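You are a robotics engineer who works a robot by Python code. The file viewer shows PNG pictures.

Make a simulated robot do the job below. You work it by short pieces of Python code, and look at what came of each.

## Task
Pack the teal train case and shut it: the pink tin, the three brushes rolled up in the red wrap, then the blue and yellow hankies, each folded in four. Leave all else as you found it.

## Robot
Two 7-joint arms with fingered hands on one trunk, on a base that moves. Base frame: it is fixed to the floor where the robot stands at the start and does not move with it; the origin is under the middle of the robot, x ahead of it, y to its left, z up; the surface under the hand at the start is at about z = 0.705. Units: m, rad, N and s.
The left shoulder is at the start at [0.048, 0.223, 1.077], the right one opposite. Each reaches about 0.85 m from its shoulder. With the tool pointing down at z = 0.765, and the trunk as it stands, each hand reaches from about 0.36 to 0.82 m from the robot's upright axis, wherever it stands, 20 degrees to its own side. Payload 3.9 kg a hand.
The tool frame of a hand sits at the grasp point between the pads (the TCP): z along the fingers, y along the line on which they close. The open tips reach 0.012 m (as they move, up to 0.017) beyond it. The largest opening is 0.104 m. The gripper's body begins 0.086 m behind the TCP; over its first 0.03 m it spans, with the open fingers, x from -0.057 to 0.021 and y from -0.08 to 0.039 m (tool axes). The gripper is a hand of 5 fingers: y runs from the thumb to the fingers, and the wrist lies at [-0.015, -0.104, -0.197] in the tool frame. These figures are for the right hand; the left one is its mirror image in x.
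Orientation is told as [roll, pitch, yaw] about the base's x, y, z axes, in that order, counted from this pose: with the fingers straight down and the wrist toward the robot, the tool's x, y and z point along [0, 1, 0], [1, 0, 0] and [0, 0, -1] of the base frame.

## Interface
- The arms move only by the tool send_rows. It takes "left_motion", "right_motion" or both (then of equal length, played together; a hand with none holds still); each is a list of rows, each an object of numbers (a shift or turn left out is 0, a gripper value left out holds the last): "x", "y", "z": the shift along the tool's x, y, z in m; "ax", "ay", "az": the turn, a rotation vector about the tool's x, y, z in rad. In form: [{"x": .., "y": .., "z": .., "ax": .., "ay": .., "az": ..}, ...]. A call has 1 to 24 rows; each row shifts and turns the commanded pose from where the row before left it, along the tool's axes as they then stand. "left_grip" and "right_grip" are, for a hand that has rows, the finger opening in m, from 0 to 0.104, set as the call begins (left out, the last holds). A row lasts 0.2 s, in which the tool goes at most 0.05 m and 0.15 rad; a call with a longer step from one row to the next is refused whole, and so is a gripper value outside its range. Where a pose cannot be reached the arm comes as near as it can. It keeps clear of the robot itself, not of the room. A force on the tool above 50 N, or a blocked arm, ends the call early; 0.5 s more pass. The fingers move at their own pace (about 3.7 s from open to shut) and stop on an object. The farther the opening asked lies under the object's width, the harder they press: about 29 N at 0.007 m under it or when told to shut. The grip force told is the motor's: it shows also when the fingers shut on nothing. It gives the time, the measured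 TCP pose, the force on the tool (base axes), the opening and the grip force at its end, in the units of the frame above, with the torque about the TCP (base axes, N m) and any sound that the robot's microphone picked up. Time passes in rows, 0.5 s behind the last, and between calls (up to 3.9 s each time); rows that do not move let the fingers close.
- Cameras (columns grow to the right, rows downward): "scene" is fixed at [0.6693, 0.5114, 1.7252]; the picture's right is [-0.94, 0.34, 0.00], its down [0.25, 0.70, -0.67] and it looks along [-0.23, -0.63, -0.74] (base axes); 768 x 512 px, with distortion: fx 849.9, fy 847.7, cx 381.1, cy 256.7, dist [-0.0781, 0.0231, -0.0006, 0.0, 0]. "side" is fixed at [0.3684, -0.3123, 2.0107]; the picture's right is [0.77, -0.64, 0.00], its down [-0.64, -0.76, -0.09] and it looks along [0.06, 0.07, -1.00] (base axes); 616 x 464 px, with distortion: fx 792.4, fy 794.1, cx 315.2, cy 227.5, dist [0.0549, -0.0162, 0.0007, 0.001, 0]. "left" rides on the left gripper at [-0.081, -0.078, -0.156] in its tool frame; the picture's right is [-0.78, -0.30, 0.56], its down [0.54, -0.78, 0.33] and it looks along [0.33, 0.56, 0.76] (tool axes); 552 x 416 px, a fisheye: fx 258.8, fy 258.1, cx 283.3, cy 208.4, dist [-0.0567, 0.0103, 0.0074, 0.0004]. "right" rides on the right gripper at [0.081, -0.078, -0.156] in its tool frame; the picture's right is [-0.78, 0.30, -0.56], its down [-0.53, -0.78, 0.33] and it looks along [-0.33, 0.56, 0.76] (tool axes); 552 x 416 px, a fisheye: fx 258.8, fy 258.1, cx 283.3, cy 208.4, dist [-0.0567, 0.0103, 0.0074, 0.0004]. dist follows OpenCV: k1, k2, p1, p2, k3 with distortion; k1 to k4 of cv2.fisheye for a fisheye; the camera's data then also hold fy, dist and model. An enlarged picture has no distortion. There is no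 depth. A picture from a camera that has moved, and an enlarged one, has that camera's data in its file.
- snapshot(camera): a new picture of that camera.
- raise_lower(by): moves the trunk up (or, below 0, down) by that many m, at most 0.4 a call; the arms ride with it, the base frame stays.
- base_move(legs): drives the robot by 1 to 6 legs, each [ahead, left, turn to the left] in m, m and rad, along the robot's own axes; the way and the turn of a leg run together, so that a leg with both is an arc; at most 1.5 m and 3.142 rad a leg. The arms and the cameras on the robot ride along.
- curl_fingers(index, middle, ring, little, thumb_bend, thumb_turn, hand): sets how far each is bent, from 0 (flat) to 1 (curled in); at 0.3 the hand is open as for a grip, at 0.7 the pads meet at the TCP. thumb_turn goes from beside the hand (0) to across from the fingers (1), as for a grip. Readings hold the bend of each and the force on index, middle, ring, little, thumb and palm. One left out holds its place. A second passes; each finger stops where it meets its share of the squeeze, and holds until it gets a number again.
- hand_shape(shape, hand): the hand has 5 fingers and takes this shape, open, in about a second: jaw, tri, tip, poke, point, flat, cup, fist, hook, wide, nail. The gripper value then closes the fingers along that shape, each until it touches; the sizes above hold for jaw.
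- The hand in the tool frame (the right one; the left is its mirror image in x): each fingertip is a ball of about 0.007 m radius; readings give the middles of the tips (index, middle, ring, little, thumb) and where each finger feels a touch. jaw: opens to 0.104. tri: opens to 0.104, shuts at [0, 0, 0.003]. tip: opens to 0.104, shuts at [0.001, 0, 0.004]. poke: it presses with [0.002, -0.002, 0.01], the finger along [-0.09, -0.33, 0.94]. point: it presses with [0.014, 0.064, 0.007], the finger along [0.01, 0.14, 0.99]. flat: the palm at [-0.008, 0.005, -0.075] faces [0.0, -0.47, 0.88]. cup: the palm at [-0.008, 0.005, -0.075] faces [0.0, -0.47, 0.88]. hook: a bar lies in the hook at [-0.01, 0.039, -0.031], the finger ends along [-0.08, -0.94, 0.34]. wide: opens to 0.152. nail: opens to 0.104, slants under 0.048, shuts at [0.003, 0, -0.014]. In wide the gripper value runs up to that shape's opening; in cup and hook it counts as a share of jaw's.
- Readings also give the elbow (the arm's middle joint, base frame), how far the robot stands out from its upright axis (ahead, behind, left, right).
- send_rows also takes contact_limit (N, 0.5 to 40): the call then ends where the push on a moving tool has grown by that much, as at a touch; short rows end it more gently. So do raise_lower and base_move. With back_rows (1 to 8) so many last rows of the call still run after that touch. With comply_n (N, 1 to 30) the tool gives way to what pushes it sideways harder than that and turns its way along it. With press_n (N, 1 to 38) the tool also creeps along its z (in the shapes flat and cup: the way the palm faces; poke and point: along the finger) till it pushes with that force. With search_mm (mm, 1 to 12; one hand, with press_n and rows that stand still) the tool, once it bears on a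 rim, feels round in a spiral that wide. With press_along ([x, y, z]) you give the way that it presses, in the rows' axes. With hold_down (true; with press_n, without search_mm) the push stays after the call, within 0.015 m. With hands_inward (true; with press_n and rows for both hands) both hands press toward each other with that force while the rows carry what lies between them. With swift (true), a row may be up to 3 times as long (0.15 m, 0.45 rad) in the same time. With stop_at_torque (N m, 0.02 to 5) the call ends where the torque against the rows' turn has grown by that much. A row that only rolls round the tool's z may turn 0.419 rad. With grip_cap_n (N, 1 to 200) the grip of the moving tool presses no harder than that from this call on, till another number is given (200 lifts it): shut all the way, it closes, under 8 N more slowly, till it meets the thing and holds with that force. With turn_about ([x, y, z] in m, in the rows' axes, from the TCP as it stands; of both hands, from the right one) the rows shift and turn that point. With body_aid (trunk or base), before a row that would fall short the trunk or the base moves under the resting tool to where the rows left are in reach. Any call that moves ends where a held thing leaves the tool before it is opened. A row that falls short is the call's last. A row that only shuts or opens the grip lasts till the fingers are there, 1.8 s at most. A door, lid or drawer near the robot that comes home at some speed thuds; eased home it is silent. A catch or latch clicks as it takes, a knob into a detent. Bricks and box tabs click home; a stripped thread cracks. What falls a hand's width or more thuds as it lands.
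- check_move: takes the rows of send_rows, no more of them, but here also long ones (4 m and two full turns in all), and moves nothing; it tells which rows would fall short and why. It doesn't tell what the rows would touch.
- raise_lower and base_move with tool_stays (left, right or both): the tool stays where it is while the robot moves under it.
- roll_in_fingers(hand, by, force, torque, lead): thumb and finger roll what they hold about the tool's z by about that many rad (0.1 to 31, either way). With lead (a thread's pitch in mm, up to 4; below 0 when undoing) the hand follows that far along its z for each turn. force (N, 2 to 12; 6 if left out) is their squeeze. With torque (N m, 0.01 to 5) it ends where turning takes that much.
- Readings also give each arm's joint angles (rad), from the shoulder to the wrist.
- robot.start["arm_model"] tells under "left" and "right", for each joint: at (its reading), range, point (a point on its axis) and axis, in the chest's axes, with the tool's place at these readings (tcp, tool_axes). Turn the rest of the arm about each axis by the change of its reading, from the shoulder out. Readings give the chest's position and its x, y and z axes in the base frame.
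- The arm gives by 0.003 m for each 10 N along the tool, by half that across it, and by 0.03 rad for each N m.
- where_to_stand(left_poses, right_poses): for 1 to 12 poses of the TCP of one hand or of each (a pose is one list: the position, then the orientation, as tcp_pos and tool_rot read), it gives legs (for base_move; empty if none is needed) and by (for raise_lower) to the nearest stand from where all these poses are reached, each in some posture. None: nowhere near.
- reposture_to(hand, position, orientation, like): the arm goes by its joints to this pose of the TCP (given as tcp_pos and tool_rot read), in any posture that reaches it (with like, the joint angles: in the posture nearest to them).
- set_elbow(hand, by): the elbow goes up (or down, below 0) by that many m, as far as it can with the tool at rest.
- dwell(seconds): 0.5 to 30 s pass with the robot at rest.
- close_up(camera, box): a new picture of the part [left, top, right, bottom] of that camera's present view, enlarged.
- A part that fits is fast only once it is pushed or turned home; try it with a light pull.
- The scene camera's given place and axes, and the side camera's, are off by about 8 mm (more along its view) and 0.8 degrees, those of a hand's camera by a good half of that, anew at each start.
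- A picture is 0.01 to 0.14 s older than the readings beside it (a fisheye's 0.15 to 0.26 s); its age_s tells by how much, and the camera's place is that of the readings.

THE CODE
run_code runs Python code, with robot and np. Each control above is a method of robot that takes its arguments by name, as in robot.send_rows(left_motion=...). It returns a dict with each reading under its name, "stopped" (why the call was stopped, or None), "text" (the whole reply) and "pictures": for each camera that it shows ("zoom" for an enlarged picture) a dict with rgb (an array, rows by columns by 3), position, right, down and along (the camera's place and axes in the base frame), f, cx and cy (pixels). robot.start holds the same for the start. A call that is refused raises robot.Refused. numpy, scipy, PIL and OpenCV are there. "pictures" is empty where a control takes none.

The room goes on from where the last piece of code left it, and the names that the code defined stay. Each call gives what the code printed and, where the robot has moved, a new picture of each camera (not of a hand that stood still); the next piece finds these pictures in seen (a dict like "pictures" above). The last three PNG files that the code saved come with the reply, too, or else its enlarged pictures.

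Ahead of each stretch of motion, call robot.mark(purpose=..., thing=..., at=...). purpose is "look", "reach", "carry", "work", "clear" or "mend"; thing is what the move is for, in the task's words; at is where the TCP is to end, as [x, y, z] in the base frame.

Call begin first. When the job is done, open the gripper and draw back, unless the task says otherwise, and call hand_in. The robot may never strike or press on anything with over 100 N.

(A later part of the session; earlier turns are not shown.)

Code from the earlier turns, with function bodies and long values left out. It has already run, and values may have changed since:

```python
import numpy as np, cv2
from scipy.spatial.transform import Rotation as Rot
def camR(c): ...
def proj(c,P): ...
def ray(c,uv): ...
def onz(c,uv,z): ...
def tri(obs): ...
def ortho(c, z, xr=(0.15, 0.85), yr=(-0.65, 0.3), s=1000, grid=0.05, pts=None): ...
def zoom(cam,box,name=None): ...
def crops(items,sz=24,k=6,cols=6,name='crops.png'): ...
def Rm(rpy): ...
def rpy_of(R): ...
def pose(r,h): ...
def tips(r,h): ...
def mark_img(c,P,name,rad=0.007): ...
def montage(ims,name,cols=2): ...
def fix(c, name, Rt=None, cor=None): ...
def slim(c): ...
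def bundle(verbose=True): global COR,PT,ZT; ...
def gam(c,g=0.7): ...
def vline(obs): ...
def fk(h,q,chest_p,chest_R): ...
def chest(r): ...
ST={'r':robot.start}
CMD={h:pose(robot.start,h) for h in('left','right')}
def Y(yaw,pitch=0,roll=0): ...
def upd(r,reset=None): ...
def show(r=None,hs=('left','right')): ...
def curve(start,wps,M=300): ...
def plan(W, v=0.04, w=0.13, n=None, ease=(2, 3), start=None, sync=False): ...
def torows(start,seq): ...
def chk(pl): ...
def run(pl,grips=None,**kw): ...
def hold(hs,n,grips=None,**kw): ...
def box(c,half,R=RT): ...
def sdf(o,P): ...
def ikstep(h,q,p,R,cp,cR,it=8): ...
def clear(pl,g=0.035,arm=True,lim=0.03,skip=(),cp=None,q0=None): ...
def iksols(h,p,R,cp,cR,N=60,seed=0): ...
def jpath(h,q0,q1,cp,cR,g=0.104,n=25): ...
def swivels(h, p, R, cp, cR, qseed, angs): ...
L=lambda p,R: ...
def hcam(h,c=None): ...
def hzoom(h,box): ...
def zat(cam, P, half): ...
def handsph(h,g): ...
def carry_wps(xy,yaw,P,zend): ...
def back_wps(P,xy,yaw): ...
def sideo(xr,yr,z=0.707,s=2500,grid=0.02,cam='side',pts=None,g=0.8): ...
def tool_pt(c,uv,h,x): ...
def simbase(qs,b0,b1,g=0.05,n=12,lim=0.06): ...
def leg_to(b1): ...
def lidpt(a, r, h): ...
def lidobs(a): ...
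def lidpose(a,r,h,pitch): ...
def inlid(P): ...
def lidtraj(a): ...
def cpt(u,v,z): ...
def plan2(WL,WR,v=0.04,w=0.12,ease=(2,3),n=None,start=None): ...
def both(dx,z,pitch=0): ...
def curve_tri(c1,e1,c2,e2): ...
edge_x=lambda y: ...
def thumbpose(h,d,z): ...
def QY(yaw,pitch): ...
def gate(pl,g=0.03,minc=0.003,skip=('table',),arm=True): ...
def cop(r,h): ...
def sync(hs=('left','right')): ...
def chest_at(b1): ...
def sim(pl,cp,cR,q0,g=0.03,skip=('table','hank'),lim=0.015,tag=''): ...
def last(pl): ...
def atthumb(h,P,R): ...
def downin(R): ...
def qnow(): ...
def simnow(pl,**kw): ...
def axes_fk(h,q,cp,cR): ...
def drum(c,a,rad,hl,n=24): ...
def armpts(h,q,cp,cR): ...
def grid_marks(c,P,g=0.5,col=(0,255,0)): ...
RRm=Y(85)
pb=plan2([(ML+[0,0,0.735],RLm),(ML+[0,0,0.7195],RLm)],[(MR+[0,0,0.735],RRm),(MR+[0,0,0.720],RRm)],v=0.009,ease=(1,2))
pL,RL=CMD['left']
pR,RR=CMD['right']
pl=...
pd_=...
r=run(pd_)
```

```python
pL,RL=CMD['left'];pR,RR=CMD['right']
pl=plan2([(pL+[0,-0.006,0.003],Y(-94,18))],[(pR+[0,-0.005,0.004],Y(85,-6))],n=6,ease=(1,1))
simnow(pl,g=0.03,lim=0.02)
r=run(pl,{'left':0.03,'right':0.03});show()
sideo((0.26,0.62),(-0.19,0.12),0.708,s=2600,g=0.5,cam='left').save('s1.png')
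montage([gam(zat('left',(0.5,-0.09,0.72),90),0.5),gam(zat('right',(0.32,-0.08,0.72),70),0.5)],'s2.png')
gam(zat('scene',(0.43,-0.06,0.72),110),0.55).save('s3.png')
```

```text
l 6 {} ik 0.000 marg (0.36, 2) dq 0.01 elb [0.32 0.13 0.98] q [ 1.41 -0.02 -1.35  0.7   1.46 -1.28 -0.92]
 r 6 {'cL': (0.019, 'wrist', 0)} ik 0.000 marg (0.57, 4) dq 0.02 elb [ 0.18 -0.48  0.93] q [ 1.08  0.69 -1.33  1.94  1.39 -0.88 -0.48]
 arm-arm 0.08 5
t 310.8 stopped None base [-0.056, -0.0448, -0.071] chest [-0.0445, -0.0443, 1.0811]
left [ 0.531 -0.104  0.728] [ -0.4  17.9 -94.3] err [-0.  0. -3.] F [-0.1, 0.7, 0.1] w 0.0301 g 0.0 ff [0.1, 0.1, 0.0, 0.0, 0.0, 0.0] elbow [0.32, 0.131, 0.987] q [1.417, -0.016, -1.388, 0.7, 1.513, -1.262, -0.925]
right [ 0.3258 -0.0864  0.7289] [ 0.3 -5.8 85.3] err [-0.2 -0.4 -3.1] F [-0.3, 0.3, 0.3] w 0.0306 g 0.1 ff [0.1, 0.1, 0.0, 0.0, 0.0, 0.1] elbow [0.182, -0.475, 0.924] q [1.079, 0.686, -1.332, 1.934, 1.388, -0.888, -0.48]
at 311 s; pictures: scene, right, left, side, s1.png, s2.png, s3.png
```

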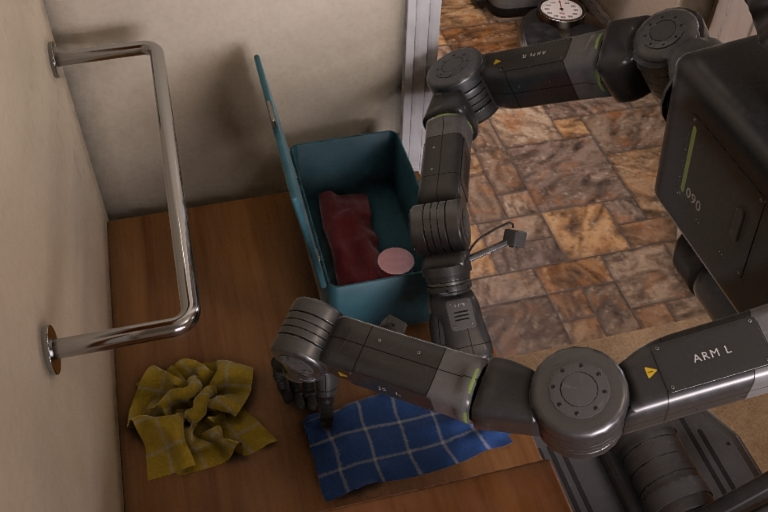

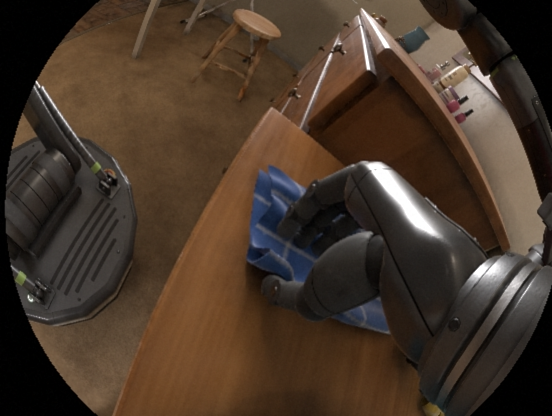

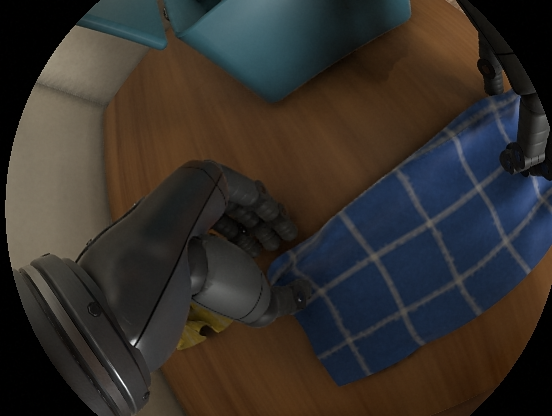

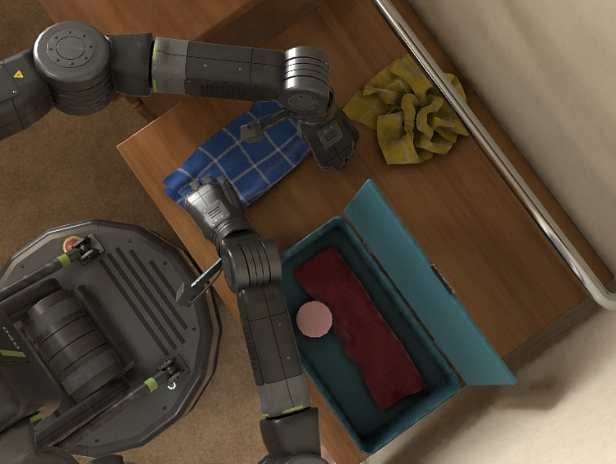

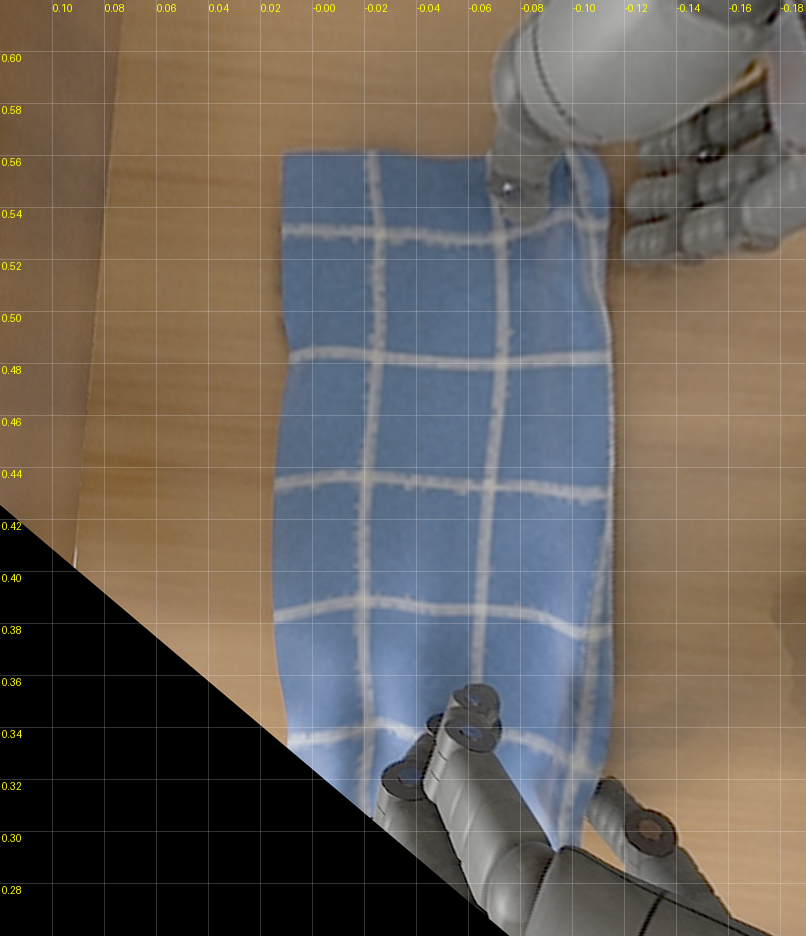

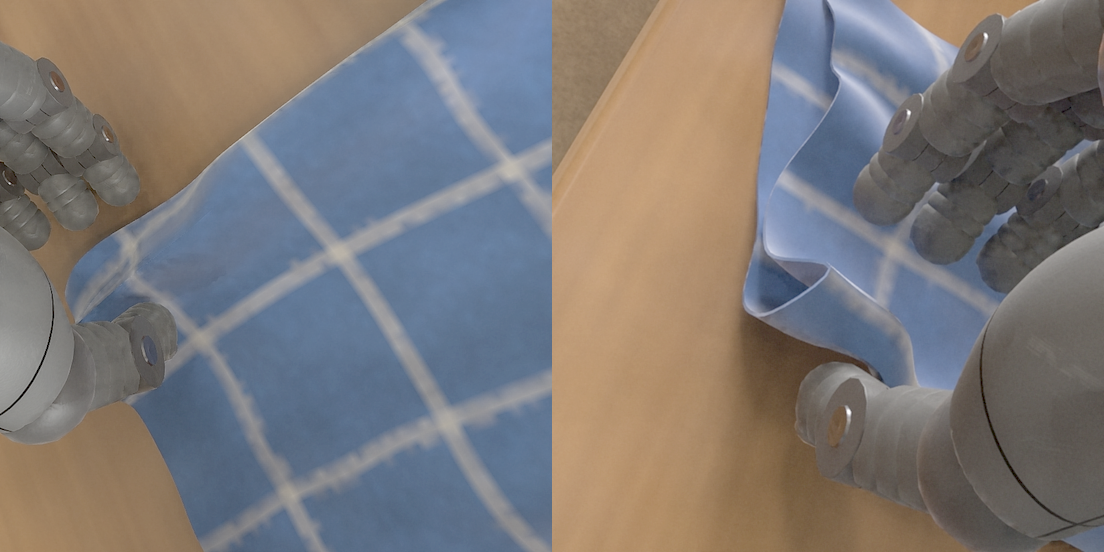

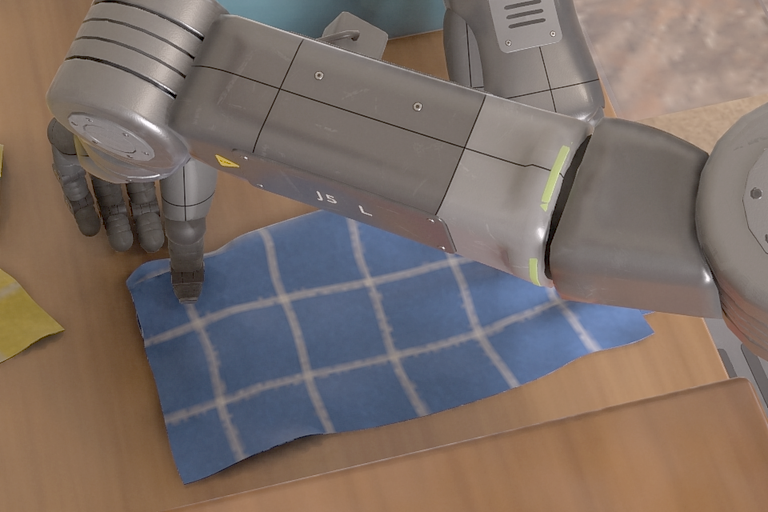

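```python
sync()
pL,RL=CMD['left'];pR,RR=CMD['right']
F2=np.array([0.432,-0.049,0]);RF2_=Y(-2)
pa=plan2([(pL+[0,0.004,0.035],Y(-93,15)),((0.525,-0.03,0.86),Y(-85,4)),((0.51,0.08,0.925),Y(-72,-6)),((0.50,0.16,0.935),Y(-62,-12))],
         [(pR+[0.002,0.003,0.035],Y(82,-4)),((0.365,-0.07,0.775),Y(55,0)),((0.415,-0.054,0.77),Y(18,0)),(F2+[0,0,0.745],RF2_)],v=0.035,w=0.13)
q=simnow(pa,g=0.064,lim=0.025,tag='to F2');st=last(pa)
pb=plan({'right':[(F2+[0,0,0.719],RF2_)]},start=st);q=simnow(pb,q0=q,g=0.064,lim=0.025,tag='down');st.update(last(pb))
for pit in (20,28):
    s2=dict(st)
    pc=plan({'right':[(F2+[0,0,0.80],RF2_),((0.42,-0.07,0.90),Y(20,3)),((0.39,-0.18,0.975),Y(62,12)),(cpt(0,0.05,0.98),Y(85,pit)),(cpt(0,-0.05,0.95),Y(85,pit)),(cpt(0,-0.055,0.875),Y(85,pit))]},start=s2);q2=simnow(pc,q0=q,g=0,lim=0.03,tag='carry');s2.update(last(pc))
    pd_=plan({'right':[(cpt(0,-0.04,0.848),Y(85,pit)),(cpt(0,0.08,0.752),Y(85,20))]},start=s2);q2=simnow(pd_,q0=q2,g=0.03,lim=0.03,tag='lay')
```

```text
to F2 l 15 {} ik 0.000 marg (0.4, 2) dq 0.13 elb [0.2  0.44 1.02] q [ 1.34  1.05 -0.97  1.67  1.81 -1.1  -0.52]
to F2 r 15 {'cF': (0.021, 'elbow', 14)} ik 0.000 marg (0.39, 6) dq 0.18 elb [ 0.24 -0.35  0.89] q [ 1.07  0.24 -1.29  1.79  0.35 -1.61  1.27]
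to F2 arm-arm 0.073 6
down r 2 {'cF': (0.019, 'elbow', 0)} ik 0.000 marg (0.43, 6) dq 0.03 elb [ 0.23 -0.35  0.88] q [ 1.04  0.24 -1.31  1.75  0.31 -1.56  1.29]
carry r 22 {'cF': (0.02, 'elbow', 0), 'rwall': (-0.022, 'elbow', 17), 'frame': (-0.026, 'elbow', 17)} ik 0.000 marg (0.02, 6) dq 0.18 elb [ 0.11 -0.56  1.  ] q [ 1.13  1.05 -0.72  1.67  1.59 -1.78 -1.02]
lay r 7 {'rwall': (-0.009, 'fore', 0), 'frame': (-0.016, 'fore', 0), 'cB': (0.023, 'palm', 6), 'cL': (0.002, 'pip', 6), 'lid': (0.03, 'palm', 5)} ik 0.000 marg (0.26, 6) dq 0.06 elb [ 0.15 -0.5   0.93] q [ 0.98  0.79 -0.89  1.75  1.32 -1.55 -0.8 ]
carry r 23 {'cF': (0.02, 'elbow', 0), 'frame': (-0.029, 'elbow', 18), 'rwall': (-0.023, 'elbow', 18)} ik 0.002 marg (0.0, 6) dq 0.15 elb [ 0.12 -0.55  1.01] q [ 1.25  1.05 -0.88  1.72  1.52 -1.79 -0.95]
lay r 7 {'rwall': (-0.008, 'elbow', 2), 'frame': (-0.011, 'fore', 0), 'cB': (0.023, 'palm', 6), 'lid': (0.03, 'palm', 5), 'cL': (0.002, 'pip', 6)} ik 0.000 marg (0.25, 6) dq 0.06 elb [ 0.15 -0.51  0.94] q [ 1.05  0.83 -0.99  1.75  1.37 -1.49 -0.78]
at 311 s; pictures: none, as the robot has not moved
```

```python
cp_,cR_=chest(ST['r'])
qh=simnow(pa,g=0.064,lim=0.0,tag='to F2')
for an,q1,e in swivels('right',F2+[0,0,0.745],RF2_,cp_,cR_,qh['right'],[10,-10,-25,-40]):
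    print('== swivel',an,fk('right',q1,cp_,cR_)[0][3].round(3),q1.round(2))
    s2=last(pa);qq={'right':q1}
    pc=plan({'right':[(F2+[0,0,0.719],RF2_),(F2+[0,0,0.80],RF2_),((0.42,-0.07,0.90),Y(20,0)),((0.39,-0.18,0.975),Y(62,8)),(cpt(0,0.05,0.98),Y(85,18)),(cpt(0,-0.04,0.95),Y(85,22)),(cpt(0,-0.055,0.875),Y(85,22))]},start=s2);q2=simnow(pc,q0=qq,g=0,lim=0.03,tag='carry');s2.update(last(pc))
    pd_=plan({'right':[(cpt(0,-0.04,0.848),Y(85,22)),(cpt(0,0.075,0.752),Y(85,20))]},start=s2);q2=simnow(pd_,q0=q2,g=0.03,lim=0.03,tag='lay')
```

```text
to F2 l 15 {} ik 0.000 marg (0.4, 2) dq 0.13 elb [0.2  0.44 1.02] q [ 1.34  1.05 -0.97  1.67  1.81 -1.1  -0.52]
to F2 r 15 {} ik 0.000 marg (0.39, 6) dq 0.18 elb [ 0.24 -0.35  0.89] q [ 1.07  0.24 -1.29  1.79  0.35 -1.61  1.27]
to F2 arm-arm 0.073 6
== swivel 10 [ 0.275 -0.358  0.965] [ 1.35  0.28 -1.6   1.79  0.56 -1.48  1.54]
carry r 23 {'frame': (-0.03, 'elbow', 17), 'rwall': (-0.026, 'elbow', 17)} ik 0.000 marg (0.24, 6) dq 0.20 elb [ 0.11 -0.57  1.05] q [ 1.5   1.15 -1.24  1.69  1.73 -1.59 -1.02]
lay r 7 {'rwall': (-0.019, 'elbow', 4), 'frame': (-0.022, 'elbow', 5), 'cB': (0.023, 'palm', 6), 'cL': (0.007, 'pip', 6), 'lid': (0.03, 'palm', 5)} ik 0.000 marg (0.45, 6) dq 0.07 elb [ 0.16 -0.53  1.  ] q [ 1.31  0.91 -1.36  1.75  1.52 -1.29 -0.77]
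== swivel -10 [ 0.296 -0.345  1.042] [ 1.62  0.23 -1.9   1.79  0.73 -1.31  1.77]
carry r 23 {'frame': (-0.026, 'elbow', 16), 'rwall': (-0.022, 'elbow', 16)} ik 0.000 marg (0.39, 6) dq 0.23 elb [ 0.1  -0.57  1.09] q [ 1.82  1.17 -1.65  1.69  1.84 -1.46 -1.05]
lay r 7 {'rwall': (-0.026, 'elbow', 4), 'frame': (-0.03, 'elbow', 4), 'cB': (0.023, 'palm', 6), 'cL': (0.007, 'pip', 6), 'lid': (0.03, 'palm', 5)} ik 0.000 marg (0.59, 6) dq 0.08 elb [ 0.18 -0.53  1.05] q [ 1.6   0.91 -1.75  1.75  1.67 -1.1  -0.77]
== swivel -25 [ 0.303 -0.32   1.097] [ 1.8   0.15 -2.11  1.79  0.84 -1.16  1.93]
carry r 23 {'rwall': (-0.017, 'fore', 22), 'frame': (-0.021, 'fore', 22)} ik 0.000 marg (0.44, 3) dq 0.27 elb [ 0.1  -0.57  1.12] q [ 2.02  1.15 -1.91  1.69  1.92 -1.37 -1.07]
lay r 7 {'rwall': (-0.025, 'elbow', 3), 'frame': (-0.03, 'elbow', 4), 'cB': (0.023, 'palm', 6), 'cL': (0.007, 'pip', 6), 'lid': (0.03, 'palm', 5)} ik 0.000 marg (0.58, 3) dq 0.09 elb [ 0.19 -0.52  1.08] q [ 1.77  0.88 -1.99  1.75  1.77 -0.98 -0.79]
== swivel -40 [ 0.3   -0.284  1.145] [ 1.96  0.03 -2.3   1.79  0.92 -1.    2.08]
carry r 23 {'rwall': (-0.014, 'fore', 22), 'frame': (-0.019, 'fore', 22)} ik 0.000 marg (0.25, 3) dq 0.33 elb [ 0.11 -0.56  1.14] q [ 2.17  1.12 -2.12  1.69  1.99 -1.3  -1.1 ]
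lay r 7 {'rwall': (-0.023, 'elbow', 3), 'frame': (-0.028, 'elbow', 3), 'cB': (0.023, 'palm', 6), 'cL': (0.007, 'pip', 6), 'lid': (0.03, 'palm', 5)} ik 0.000 marg (0.4, 3) dq 0.09 elb [ 0.19 -0.51  1.11] q [ 1.9   0.84 -2.17  1.75  1.87 -0.88 -0.82]
at 311 s; pictures: none, as the robot has not moved
```

```python
import io,contextlib
def seqtest(B):
    cp_,cR_,ride=chest_at(B)
    with contextlib.redirect_stdout(io.StringIO()):
        q=simnow(pa,g=0.064);s2=last(pa)
        pc=plan({'right':[(F2+[0,0,0.719],RF2_),(F2+[0,0,0.80],RF2_),((0.42,-0.10,0.90),Y(20,0)),((0.39,-0.22,0.975),Y(62,8))]},start=s2);q=simnow(pc,q0=q,g=0);s2.update(last(pc))
    s2={h:ride(*s2[h]) for h in s2};print('B',B,{h:s2[h][0].round(3) for h in s2})
    def go(W,tag,g=0.02):
        nonlocal q
        pl=plan(W,start=s2) if len(W)==1 else plan2(W['left'],W['right'],start=s2)
        q=sim(pl,cp_,cR_,q,g=g,lim=0.02,tag=tag);s2.update(last(pl))
    go({'right':[(cpt(0,0.05,0.98),Y(85,18)),(cpt(0,-0.04,0.95),Y(85,22)),(cpt(0,-0.055,0.875),Y(85,22)),(cpt(0,0.075,0.752),Y(85,20))]},'case')
    go({'right':[(cpt(0,0.07,0.88),Y(80,10)),((0.44,-0.13,0.88),Y(30,-15)),atthumb('right',(0.62,-0.11,0.714),Y(0,-28)),atthumb('right',(0.45,-0.05,0.714),Y(20,-14)),((0.36,0.0,0.717),Y(62))]},'ydrag',0.056)
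    go({'left':[((0.53,0.03,0.88),Y(-70)),((0.55,-0.07,0.717),Y(-85))]},'ypinch',0.056)
    go({'left':[((0.54,-0.10,0.85),Y(-93,-8)),((0.54,-0.192,0.945),Y(-93,-14)),((0.55,-0.01,0.73),Y(-93,20)),((0.545,-0.05,0.717),Y(-93)),((0.54,0.02,0.858),Y(-94,10)),((0.52,-0.098,0.728),Y(-94,20))],
        'right':[((0.34,-0.08,0.85),Y(78,8)),((0.335,-0.175,0.956),Y(78,20)),((0.345,0.02,0.73),Y(78,-13)),((0.34,-0.035,0.717),Y(85)),((0.335,0.04,0.858),Y(85)),((0.315,-0.081,0.728),Y(85,-10))]},'yfold')
for B in [(-0.06,0.04,-0.14),(-0.07,0.03,-0.22),(-0.05,0.06,-0.25)]: seqtest(B)
```

```text
B (-0.06, 0.04, -0.14) {'left': array([0.509, 0.206, 0.935]), 'right': array([ 0.373, -0.166,  0.975])}
case r 16 {'cL': (0.009, 'pip', 15)} ik 0.000 marg (0.0, 6) dq 0.20 elb [ 0.11 -0.44  0.95] q [ 1.05  0.85 -0.91  1.57  1.41 -1.54 -1.05]
ydrag r 31 {'cL': (-0.015, 'fore', 18), 'cF': (-0.016, 'fore', 18)} ik 0.000 marg (0.31, 6) dq 0.21 elb [ 0.16 -0.35  0.88] q [ 0.94  0.49 -1.17  1.87  0.96 -1.09 -0.04]
ypinch l 12 {'chest': (0.018, 'fore', 11)} ik 0.000 marg (0.49, 2) dq 0.14 elb [0.32 0.23 0.95] q [ 1.3   0.09 -1.23  0.74  1.58 -1.02 -0.9 ]
yfold l 29 {'lid': (0.015, 'pip', 7), 'chest': (0.008, 'wrist', 18)} ik 0.000 marg (0.19, 2) dq 0.15 elb [0.31 0.13 1.  ] q [ 1.44 -0.21 -1.4   0.44  1.49 -1.24 -0.91]
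yfold r 29 {'cF': (0.017, 'flange', 28), 'cL': (0.017, 'flange', 28)} ik 0.000 marg (0.27, 6) dq 0.14 elb [ 0.09 -0.42  0.89] q [ 0.83  0.78 -1.01  1.9   1.55 -1.03 -0.83]
yfold arm-arm 0.058 0
B (-0.07, 0.03, -0.22) {'left': array([0.51 , 0.15 , 0.935]), 'right': array([ 0.345, -0.209,  0.975])}
case r 17 {'cL': (0.009, 'pip', 16)} ik 0.000 marg (0.02, 6) dq 0.19 elb [ 0.11 -0.43  0.94] q [ 1.13  0.69 -0.98  1.46  1.37 -1.56 -1.07]
ydrag r 31 {'cL': (-0.002, 'fore', 18), 'cF': (-0.002, 'fore', 18)} ik 0.000 marg (0.29, 6) dq 0.21 elb [ 0.14 -0.34  0.87] q [ 0.98  0.35 -1.19  1.75  0.98 -1.11 -0.11]
ypinch l 11 {'chest': (0.016, 'fore', 10)} ik 0.000 marg (0.64, 2) dq 0.14 elb [0.33 0.23 0.95] q [ 1.28  0.24 -1.21  0.86  1.57 -1.01 -0.86]
yfold l 29 {'lid': (0.015, 'pip', 7), 'chest': (0.008, 'wrist', 18)} ik 0.000 marg (0.39, 2) dq 0.11 elb [0.33 0.15 0.99] q [ 1.43 -0.01 -1.39  0.66  1.47 -1.25 -0.81]
yfold r 29 {'cF': (0.017, 'flange', 28), 'cL': (0.017, 'flange', 28)} ik 0.000 marg (0.26, 6) dq 0.12 elb [ 0.08 -0.41  0.88] q [ 0.87  0.62 -1.02  1.8   1.52 -1.11 -0.86]
yfold arm-arm 0.058 0
B (-0.05, 0.06, -0.25) {'left': array([0.534, 0.163, 0.935]), 'right': array([ 0.358, -0.192,  0.975])}
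case r 17 {'cL': (0.009, 'pip', 16)} ik 0.000 marg (0.0, 6) dq 0.20 elb [ 0.11 -0.42  0.94] q [ 1.11  0.73 -0.96  1.47  1.39 -1.57 -1.13]
ydrag r 31 {'cL': (-0.005, 'fore', 18), 'cF': (-0.005, 'fore', 18)} ik 0.000 marg (0.27, 6) dq 0.20 elb [ 0.14 -0.34  0.87] q [ 0.96  0.42 -1.18  1.83  1.   -1.1  -0.13]
ypinch l 11 {'chest': (0.014, 'fore', 10)} ik 0.000 marg (0.66, 2) dq 0.15 elb [0.36 0.26 0.95] q [ 1.27  0.26 -1.25  0.97  1.52 -0.97 -0.72]
yfold l 29 {'lid': (0.015, 'pip', 7), 'chest': (0.008, 'wrist', 18)} ik 0.000 marg (0.4, 2) dq 0.11 elb [0.35 0.17 0.99] q [ 1.42 -0.   -1.42  0.74  1.46 -1.23 -0.7 ]
yfold r 29 {'cF': (0.017, 'flange', 28), 'cL': (0.017, 'flange', 28)} ik 0.000 marg (0.26, 6) dq 0.13 elb [ 0.07 -0.4   0.88] q [ 0.86  0.69 -1.01  1.84  1.57 -1.11 -0.91]
yfold arm-arm 0.058 0
at 311 s; pictures: none, as the robot has not moved
```

```python
B=(-0.07,0.03,-0.22)
cpB,cRB,ride=chest_at(B)
b0=ST['r']['robot x, y, heading'];Qb=Rot.from_euler('z',B[2]-b0[2]).as_matrix()
def unride(P,R): return (np.r_[b0[:2],0]+Qb.T@(np.array(P,float)-np.r_[B[:2],0]),Qb.T@R)
hov=unride(F2+[0,0,0.765],RF2_);print(hov[0],np.rad2deg(rpy_of(hov[1])))
pa=plan2([(pL+[0,0.004,0.035],Y(-93,15)),((0.525,-0.03,0.86),Y(-85,4)),((0.505,0.09,0.93),Y(-68,-6)),((0.49,0.19,0.945),Y(-52,-12))],
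         [(pR+[0.002,0.003,0.035],Y(82,-4)),((0.365,-0.07,0.78),Y(58,0)),((0.42,-0.055,0.778),Y(25,0)),hov],v=0.035,w=0.13)
q=gate(pa,0.064,skip=('table','hank'))
simbase(q,b0,B,g=0.064,lim=0.05)
robot.mark(purpose='reach',thing='blue hanky',at=[0.432,-0.049,0.718])
r=run(pa,{'left':0.056,'right':0.064})
r=upd(robot.base_move(legs=[leg_to(B)]),['left','right']);show()
sideo((0.26,0.62),(-0.19,0.12),0.710,s=2600,g=0.5,cam='right').save('s2.png')
sideo((0.26,0.62),(-0.19,0.12),0.710,s=2600,g=0.6).save('s3.png')
```

```text
[ 0.4522 -0.0484  0.765 ] [0.     0.     6.5371]
left 15 rows {} ('ikerr 0.000', 'elbow', array([0.164, 0.464, 1.035]), 'q', array([ 1.33,  1.18, -0.97,  1.78,  1.74, -1.03, -0.33]))
right 15 rows {} ('ikerr 0.000', 'elbow', array([ 0.248, -0.356,  0.909]), 'q', array([ 1.14,  0.27, -1.27,  1.76,  0.46, -1.5 ,  1.12]))
arm-arm 0.07 6
every row is in reach
left fingertips at the last pose, as now bent (base frame): [[0.498, 0.169, 0.945], [0.511, 0.179, 0.946], [0.524, 0.189, 0.95], [0.536, 0.199, 0.962], [0.475, 0.208, 0.937]]
right fingertips at the last pose, as now bent (base frame): [[0.474, -0.04, 0.762], [0.476, -0.057, 0.761], [0.479, -0.073, 0.765], [0.482, -0.088, 0.777], [0.43, -0.051, 0.762]]
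{('right', 'table'): (0.048, 'tip', 0.0), ('right', 'cF'): (0.028, 'elbow', 0.0)} {'left': (array([0.505, 0.181, 0.945]), array([0.223, 0.5  , 1.035])), 'right': (array([ 0.432, -0.049,  0.765]), array([ 0.184, -0.322,  0.909]))}
t 316.6 stopped None base [-0.0714, 0.0316, -0.221] chest [-0.0597, 0.0332, 1.081]
left [0.5027 0.1822 0.9447] [  0.1 -12.3 -60.6] err [0. 0. 0.] F [-0.1, 0.5, 0.2] w 0.0554 g 0.0 ff [0.0, 0.0, 0.0, 0.0, 0.0, 0.0] elbow [0.22, 0.501, 1.034] q [1.316, 1.18, -0.948, 1.791, 1.731, -1.03, -0.323]
right [ 0.431  -0.0486  0.7653] [-0.1  0.  -2. ] err [0. 0. 0.] F [0.3, -0.2, 0.0] w 0.0643 g 0.0 ff [0.0, 0.0, 0.0, 0.0, 0.0, 0.0] elbow [0.181, -0.323, 0.91] q [1.14, 0.272, -1.265, 1.759, 0.464, -1.504, 1.119]
at 317 s; pictures: scene, right, left, side, s2.png, s3.png
```

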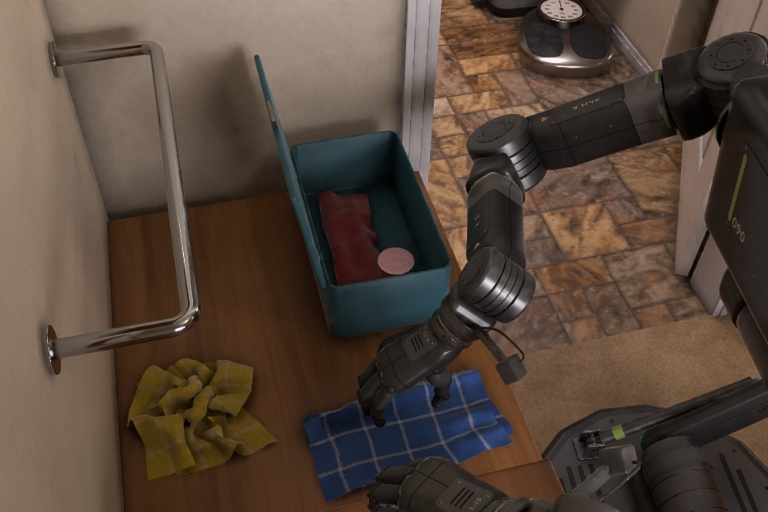

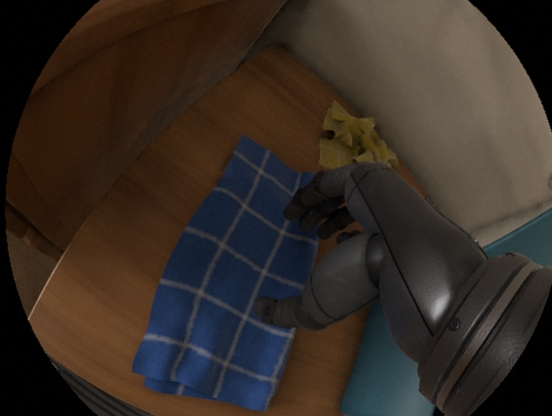

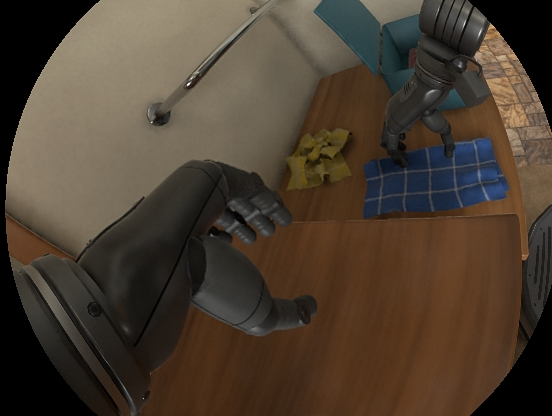

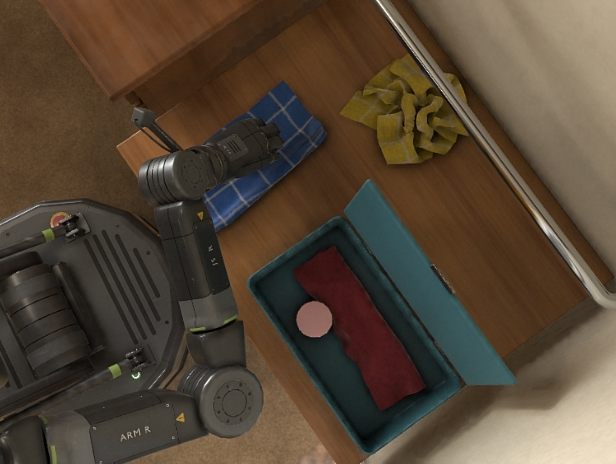

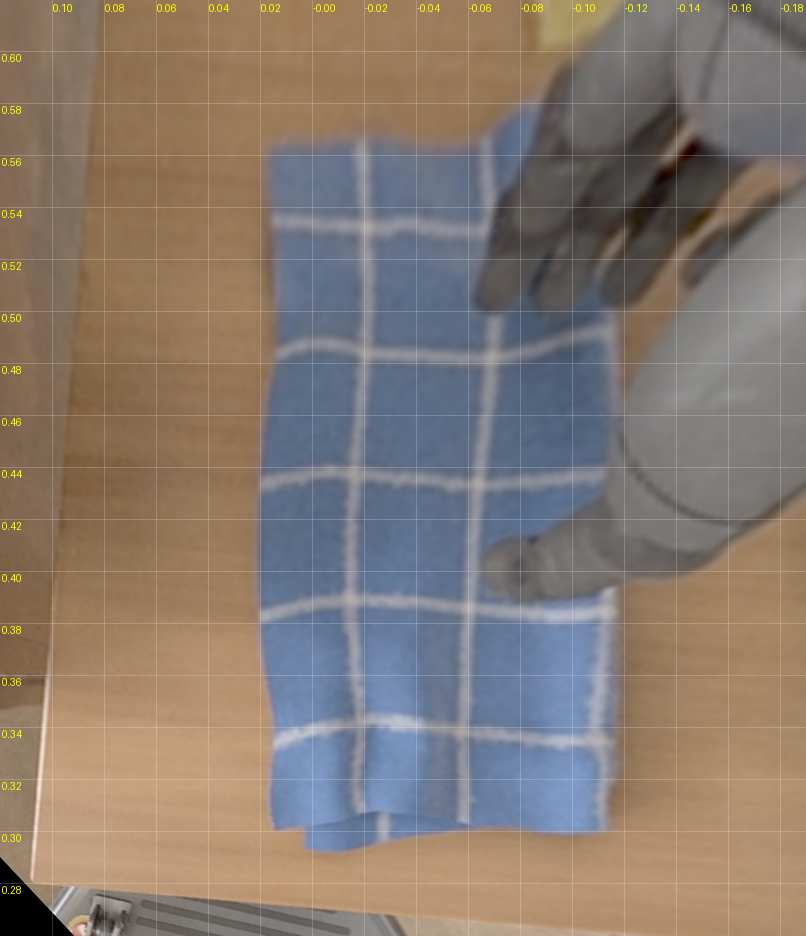

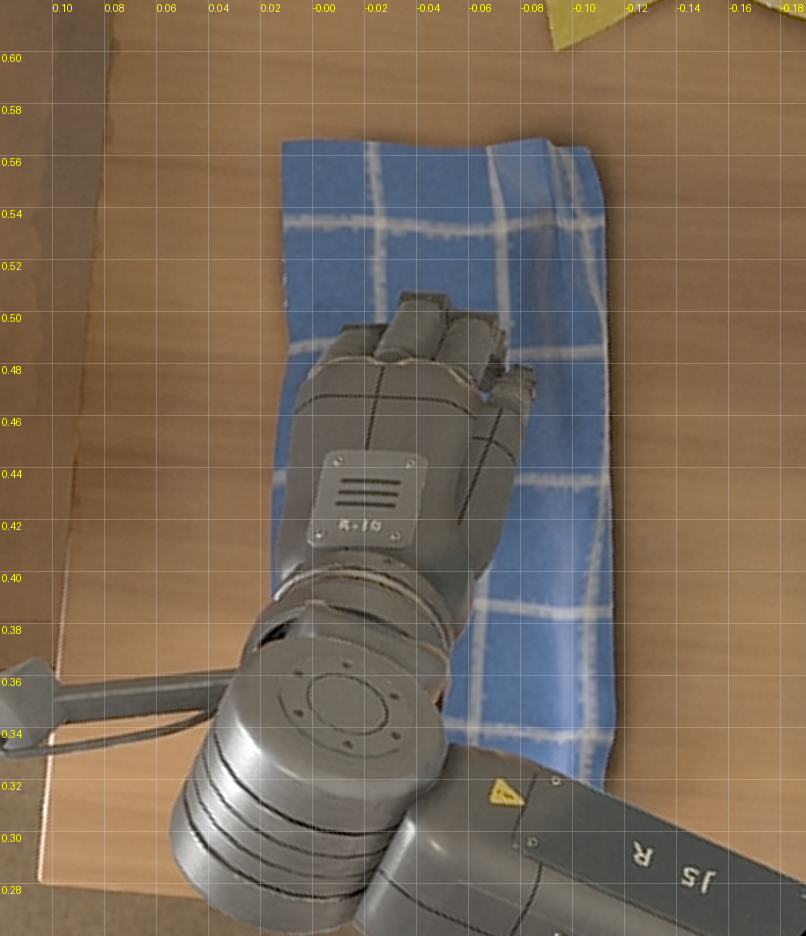

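```python
F2=np.array([0.431,-0.048,0]);RF2_=Y(-1)
cp_,cR_=chest(ST['r'])
cands=[('now',np.array(ST['r']['right_joint angles']))]+[(an,q1) for an,q1,e in swivels('right',*CMD['right'],cp_,cR_,ST['r']['right_joint angles'],[10,0])]
for an,q1 in cands:
    print('==',an,fk('right',q1,cp_,cR_)[0][3].round(3))
    s2=dict(CMD);qq={'right':q1}
    pc=plan({'right':[(F2+[0,0,0.719],RF2_),(F2+[0,0,0.80],RF2_),((0.42,-0.07,0.90),Y(20,-3)),((0.39,-0.18,0.972),Y(60,-3)),(cpt(0,0.05,0.975),Y(85,3)),(cpt(0,-0.04,0.94),Y(85,10)),(cpt(0,-0.055,0.875),Y(85,14))]},start=s2);q2=simnow(pc,q0=qq,g=0,lim=0.03,tag='carry');s2.update(last(pc))
    pd_=plan({'right':[(cpt(0,-0.04,0.848),Y(85,15)),(cpt(0,0.072,0.752),Y(85,22))]},start=s2);q2=simnow(pd_,q0=q2,g=0.03,lim=0.03,tag='lay');s2.update(last(pd_))
    pe=plan({'right':[(cpt(0,0.07,0.88),Y(80,10)),((0.44,-0.13,0.88),Y(30,-15)),atthumb('right',(0.62,-0.11,0.714),Y(0,-24)),atthumb('right',(0.45,-0.05,0.714),Y(20,-12))]},start=s2);q2=simnow(pe,q0=q2,g=0.056,lim=0.03,tag='ydrag')
```

```text
== now [ 0.182 -0.319  0.911]
carry r 23 {} ik 0.000 marg (0.1, 6) dq 0.20 elb [ 0.09 -0.47  1.01] q [ 1.37  0.86 -0.91  1.21  1.63 -1.79 -1.38]
lay r 7 {'cB': (0.023, 'palm', 6), 'cL': (0.009, 'pip', 6), 'lid': (0.03, 'palm', 5)} ik 0.000 marg (0.24, 6) dq 0.07 elb [ 0.11 -0.43  0.95] q [ 1.18  0.7  -1.06  1.45  1.39 -1.54 -1.07]
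ydrag r 25 {'cB': (0.023, 'pip', 1), 'cL': (0.004, 'pip', 0), 'lid': (0.03, 'pip', 1), 'cF': (0.005, 'fore', 19)} ik 0.000 marg (0.33, 6) dq 0.25 elb [ 0.14 -0.31  0.85] q [ 0.9   0.27 -1.06  1.59  0.38 -1.    0.56]
== 10 [ 0.206 -0.338  0.977]
carry r 23 {} ik 0.000 marg (0.24, 6) dq 0.23 elb [ 0.08 -0.48  1.05] q [ 1.54  0.92 -1.24  1.21  1.81 -1.66 -1.4 ]
lay r 7 {'cB': (0.023, 'palm', 6), 'cL': (0.009, 'pip', 6), 'lid': (0.03, 'palm', 5)} ik 0.000 marg (0.38, 6) dq 0.07 elb [ 0.12 -0.45  1.  ] q [ 1.38  0.75 -1.38  1.45  1.57 -1.36 -1.05]
ydrag r 25 {'cB': (0.023, 'pip', 1), 'cL': (0.004, 'pip', 0), 'lid': (0.03, 'pip', 1), 'cF': (0.023, 'fore', 19)} ik 0.000 marg (0.47, 2) dq 0.28 elb [ 0.17 -0.34  0.91] q [ 1.13  0.35 -1.37  1.59  0.44 -0.9   0.84]
== 0 [ 0.217 -0.338  1.015]
carry r 23 {} ik 0.000 marg (0.31, 6) dq 0.26 elb [ 0.08 -0.48  1.07] q [ 1.65  0.93 -1.43  1.21  1.91 -1.59 -1.42]
lay r 7 {'cB': (0.023, 'palm', 6), 'cL': (0.009, 'pip', 6), 'lid': (0.03, 'palm', 5)} ik 0.000 marg (0.45, 6) dq 0.08 elb [ 0.12 -0.45  1.02] q [ 1.49  0.76 -1.56  1.45  1.67 -1.28 -1.06]
ydrag r 25 {'cB': (0.023, 'pip', 1), 'cL': (0.004, 'pip', 0), 'lid': (0.03, 'pip', 1)} ik 0.000 marg (0.49, 2) dq 0.32 elb [ 0.19 -0.35  0.94] q [ 1.26  0.36 -1.54  1.59  0.46 -0.85  0.98]
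at 317 s; pictures: none, as the robot has not moved
```

```python
pb=plan({'right':[(F2+[0,0,0.74],RF2_),(F2+[0,0,0.7205],RF2_)]},v=0.011,ease=(1,2))
r=run(pb,contact_limit=4);show(hs=('right',))
robot.mark(purpose='work',thing='blue hanky',at=[0.431,-0.048,0.85])
r=hold(['right'],5,press_n=7);show(hs=('right',));print(tips(r,'right').round(3),r['right_wrist_torque'])
r=hold(['right'],12,{'right':0.0},press_n=7,grip_cap_n=14);show(hs=('right',))
sync(('right',));pR,RR=CMD['right']
pl=plan({'right':[(pR+[0,0,0.075],RR)]},v=0.014,ease=(2,2))
r=run(pl);show(hs=('right',))
montage([gam(zat('left',(0.43,-0.05,0.74),60),0.5),gam(zat('right',(0.43,-0.04,0.75),120),0.5)],'s2.png')
gam(zat('scene',(0.43,-0.05,0.74),100),0.55).save('s3.png')
```

```text
t 319.0 stopped None base [-0.0714, 0.0316, -0.221] chest [-0.0597, 0.032, 1.081]
right [ 0.4311 -0.0491  0.7206] [-0.1  0.2 -1.1] err [ 0.1 -1.1  0.1] F [0.0, 0.1, 0.3] w 0.0643 g 0.1 ff [0.1, 0.0, 0.1, 0.1, 0.0, 0.0] elbow [0.169, -0.321, 0.891] q [1.073, 0.274, -1.302, 1.698, 0.401, -1.403, 1.108]
t 320.3 stopped None base [-0.0714, 0.0316, -0.221] chest [-0.0606, 0.0322, 1.0811]
right [ 0.4313 -0.0487  0.7168] [-0.1  0.  -1.1] err [0. 0. 0.] F [-0.3, -0.2, 8.0] w 0.0642 g 0.0 ff [0.0, 0.0, 0.1, 0.0, 0.0, 0.0] elbow [0.167, -0.32, 0.889] q [1.065, 0.272, -1.304, 1.689, 0.391, -1.393, 1.108]
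[[ 0.47  -0.044  0.713]
 [ 0.47  -0.06   0.713]
 [ 0.47  -0.077  0.717]
 [ 0.467 -0.091  0.728]
 [ 0.39  -0.048  0.715]] [-0.08, -0.03, -0.01]
t 325.9 stopped None base [-0.0714, 0.0316, -0.221] chest [-0.0605, 0.0321, 1.0811]
right [ 0.4316 -0.0484  0.7177] [ 0.1  0.  -1. ] err [0. 0. 0.] F [-0.4, -0.6, 7.8] w 0.0 g 13.8 ff [0.1, 0.0, 0.0, 0.0, 0.0, 0.0] elbow [0.167, -0.32, 0.889] q [1.065, 0.272, -1.3, 1.689, 0.391, -1.393, 1.107]
t 327.7 stopped None base [-0.0714, 0.0316, -0.221] chest [-0.0596, 0.0321, 1.081]
right [ 0.4305 -0.0491  0.7894] [ 0.   0.1 -1. ] err [-1.1 -0.7 -3.3] F [0.3, 0.2, 0.1] w 0.0 g 14.1 ff [0.0, 0.0, 0.1, 0.1, 0.1, 0.1] elbow [0.184, -0.322, 0.914] q [1.154, 0.265, -1.211, 1.787, 0.492, -1.555, 1.073]
at 328 s; pictures: scene, right, side, s2.png, s3.png
```

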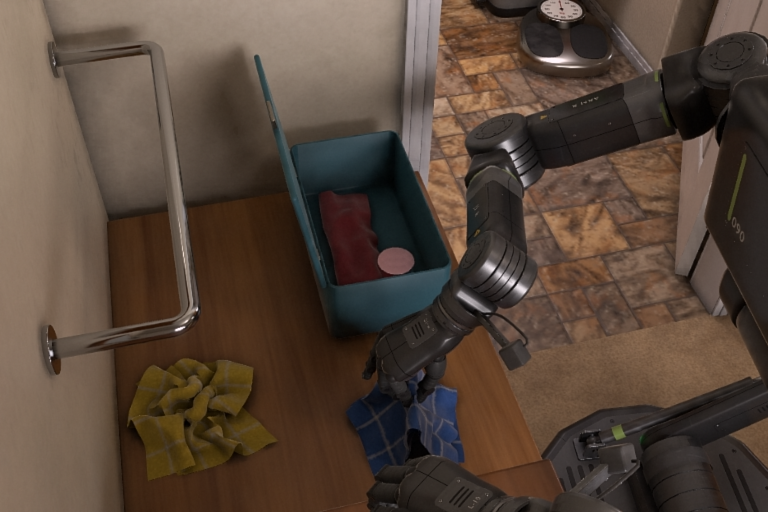

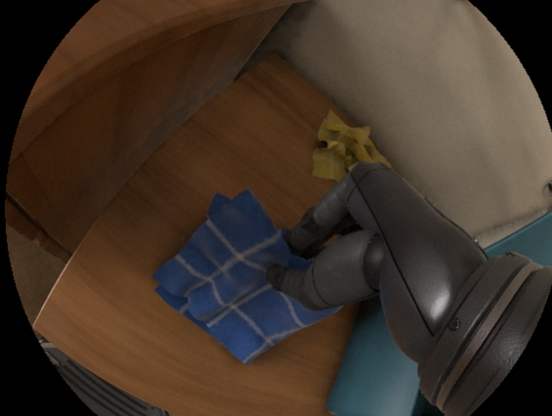

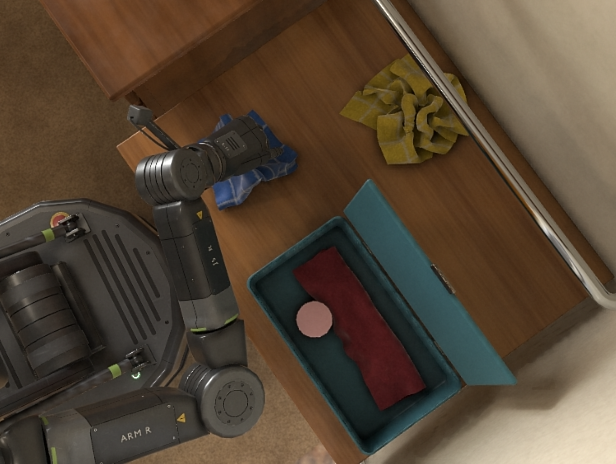

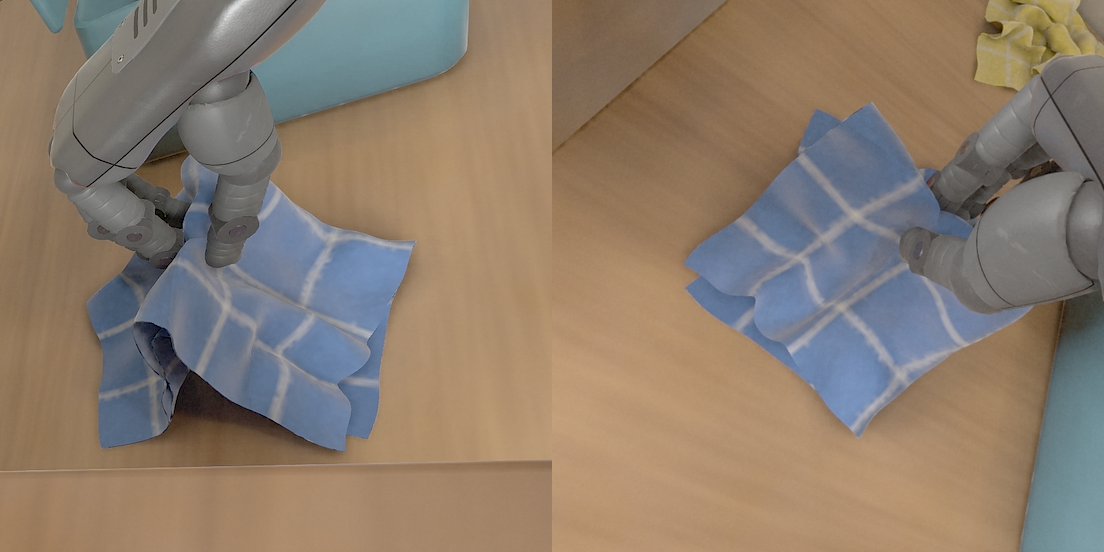

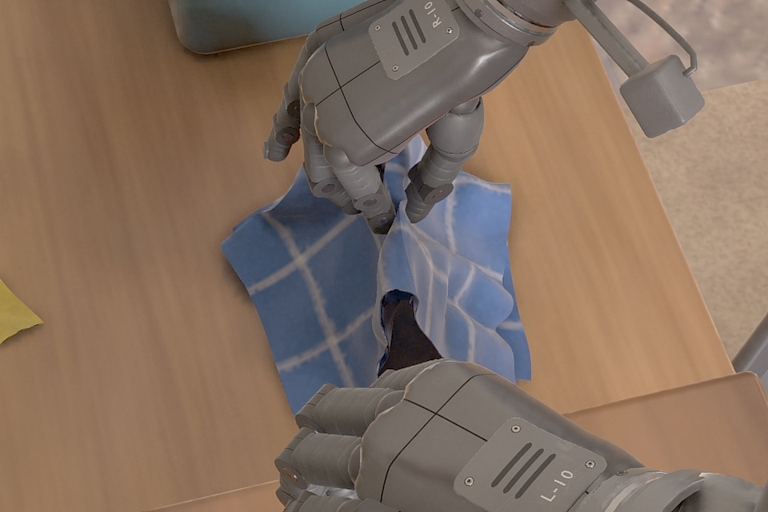

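```python
robot.mark(purpose='carry',thing='blue hanky',at=[float(a) for a in cpt(0,0.072,0.752)])
pc=plan({'right':[((0.428,-0.052,0.875),Y(6,-2)),((0.41,-0.10,0.955),Y(35,-4)),((0.39,-0.20,0.98),Y(66,-3)),(cpt(-0.002,0.05,0.978),Y(85,3)),(cpt(-0.002,-0.035,0.955),Y(85,9)),(cpt(-0.002,-0.052,0.905),Y(85,13))]},v=0.028,w=0.11,ease=(3,4))
q=gate(pc,0.0,skip=('table','hank'))
r=run(pc);show(hs=('right',))
montage([gam(zat('left',cpt(0,-0.05,0.84),46),0.5),gam(zat('right',cpt(0,-0.05,0.84),120),0.5)],'s2.png')
gam(zat('scene',cpt(0,-0.05,0.82),100),0.55).save('s3.png')
gam(zat('side',cpt(0,-0.02,0.82),110),0.55).save('s1.png')
```

```text
right 26 rows {} ('ikerr 0.000', 'elbow', array([ 0.097, -0.469,  1.018]), 'q', array([ 1.39,  0.84, -0.83,  1.21,  1.61, -1.88, -1.34]))
every row is in reach
right fingertips at the last pose, as now bent (base frame): [[0.368, -0.429, 0.897], [0.381, -0.433, 0.897], [0.398, -0.433, 0.9], [0.417, -0.39, 0.903], [0.37, -0.445, 0.901]]
t 334.6 stopped None base [-0.0714, 0.0316, -0.221] chest [-0.0596, 0.0303, 1.0802]
right [ 0.371  -0.4308  0.901 ] [-0.1 13.  84.9] err [-0.3 -0.4 -4. ] F [0.9, 0.0, -0.1] w 0.0 g 13.9 ff [0.0, 0.0, 0.0, 0.0, 0.0, 0.0] elbow [0.089, -0.478, 1.028] q [1.442, 0.874, -0.951, 1.225, 1.686, -1.815, -1.333]
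at 335 s; pictures: scene, right, side, s2.png, s3.png, s1.png
```

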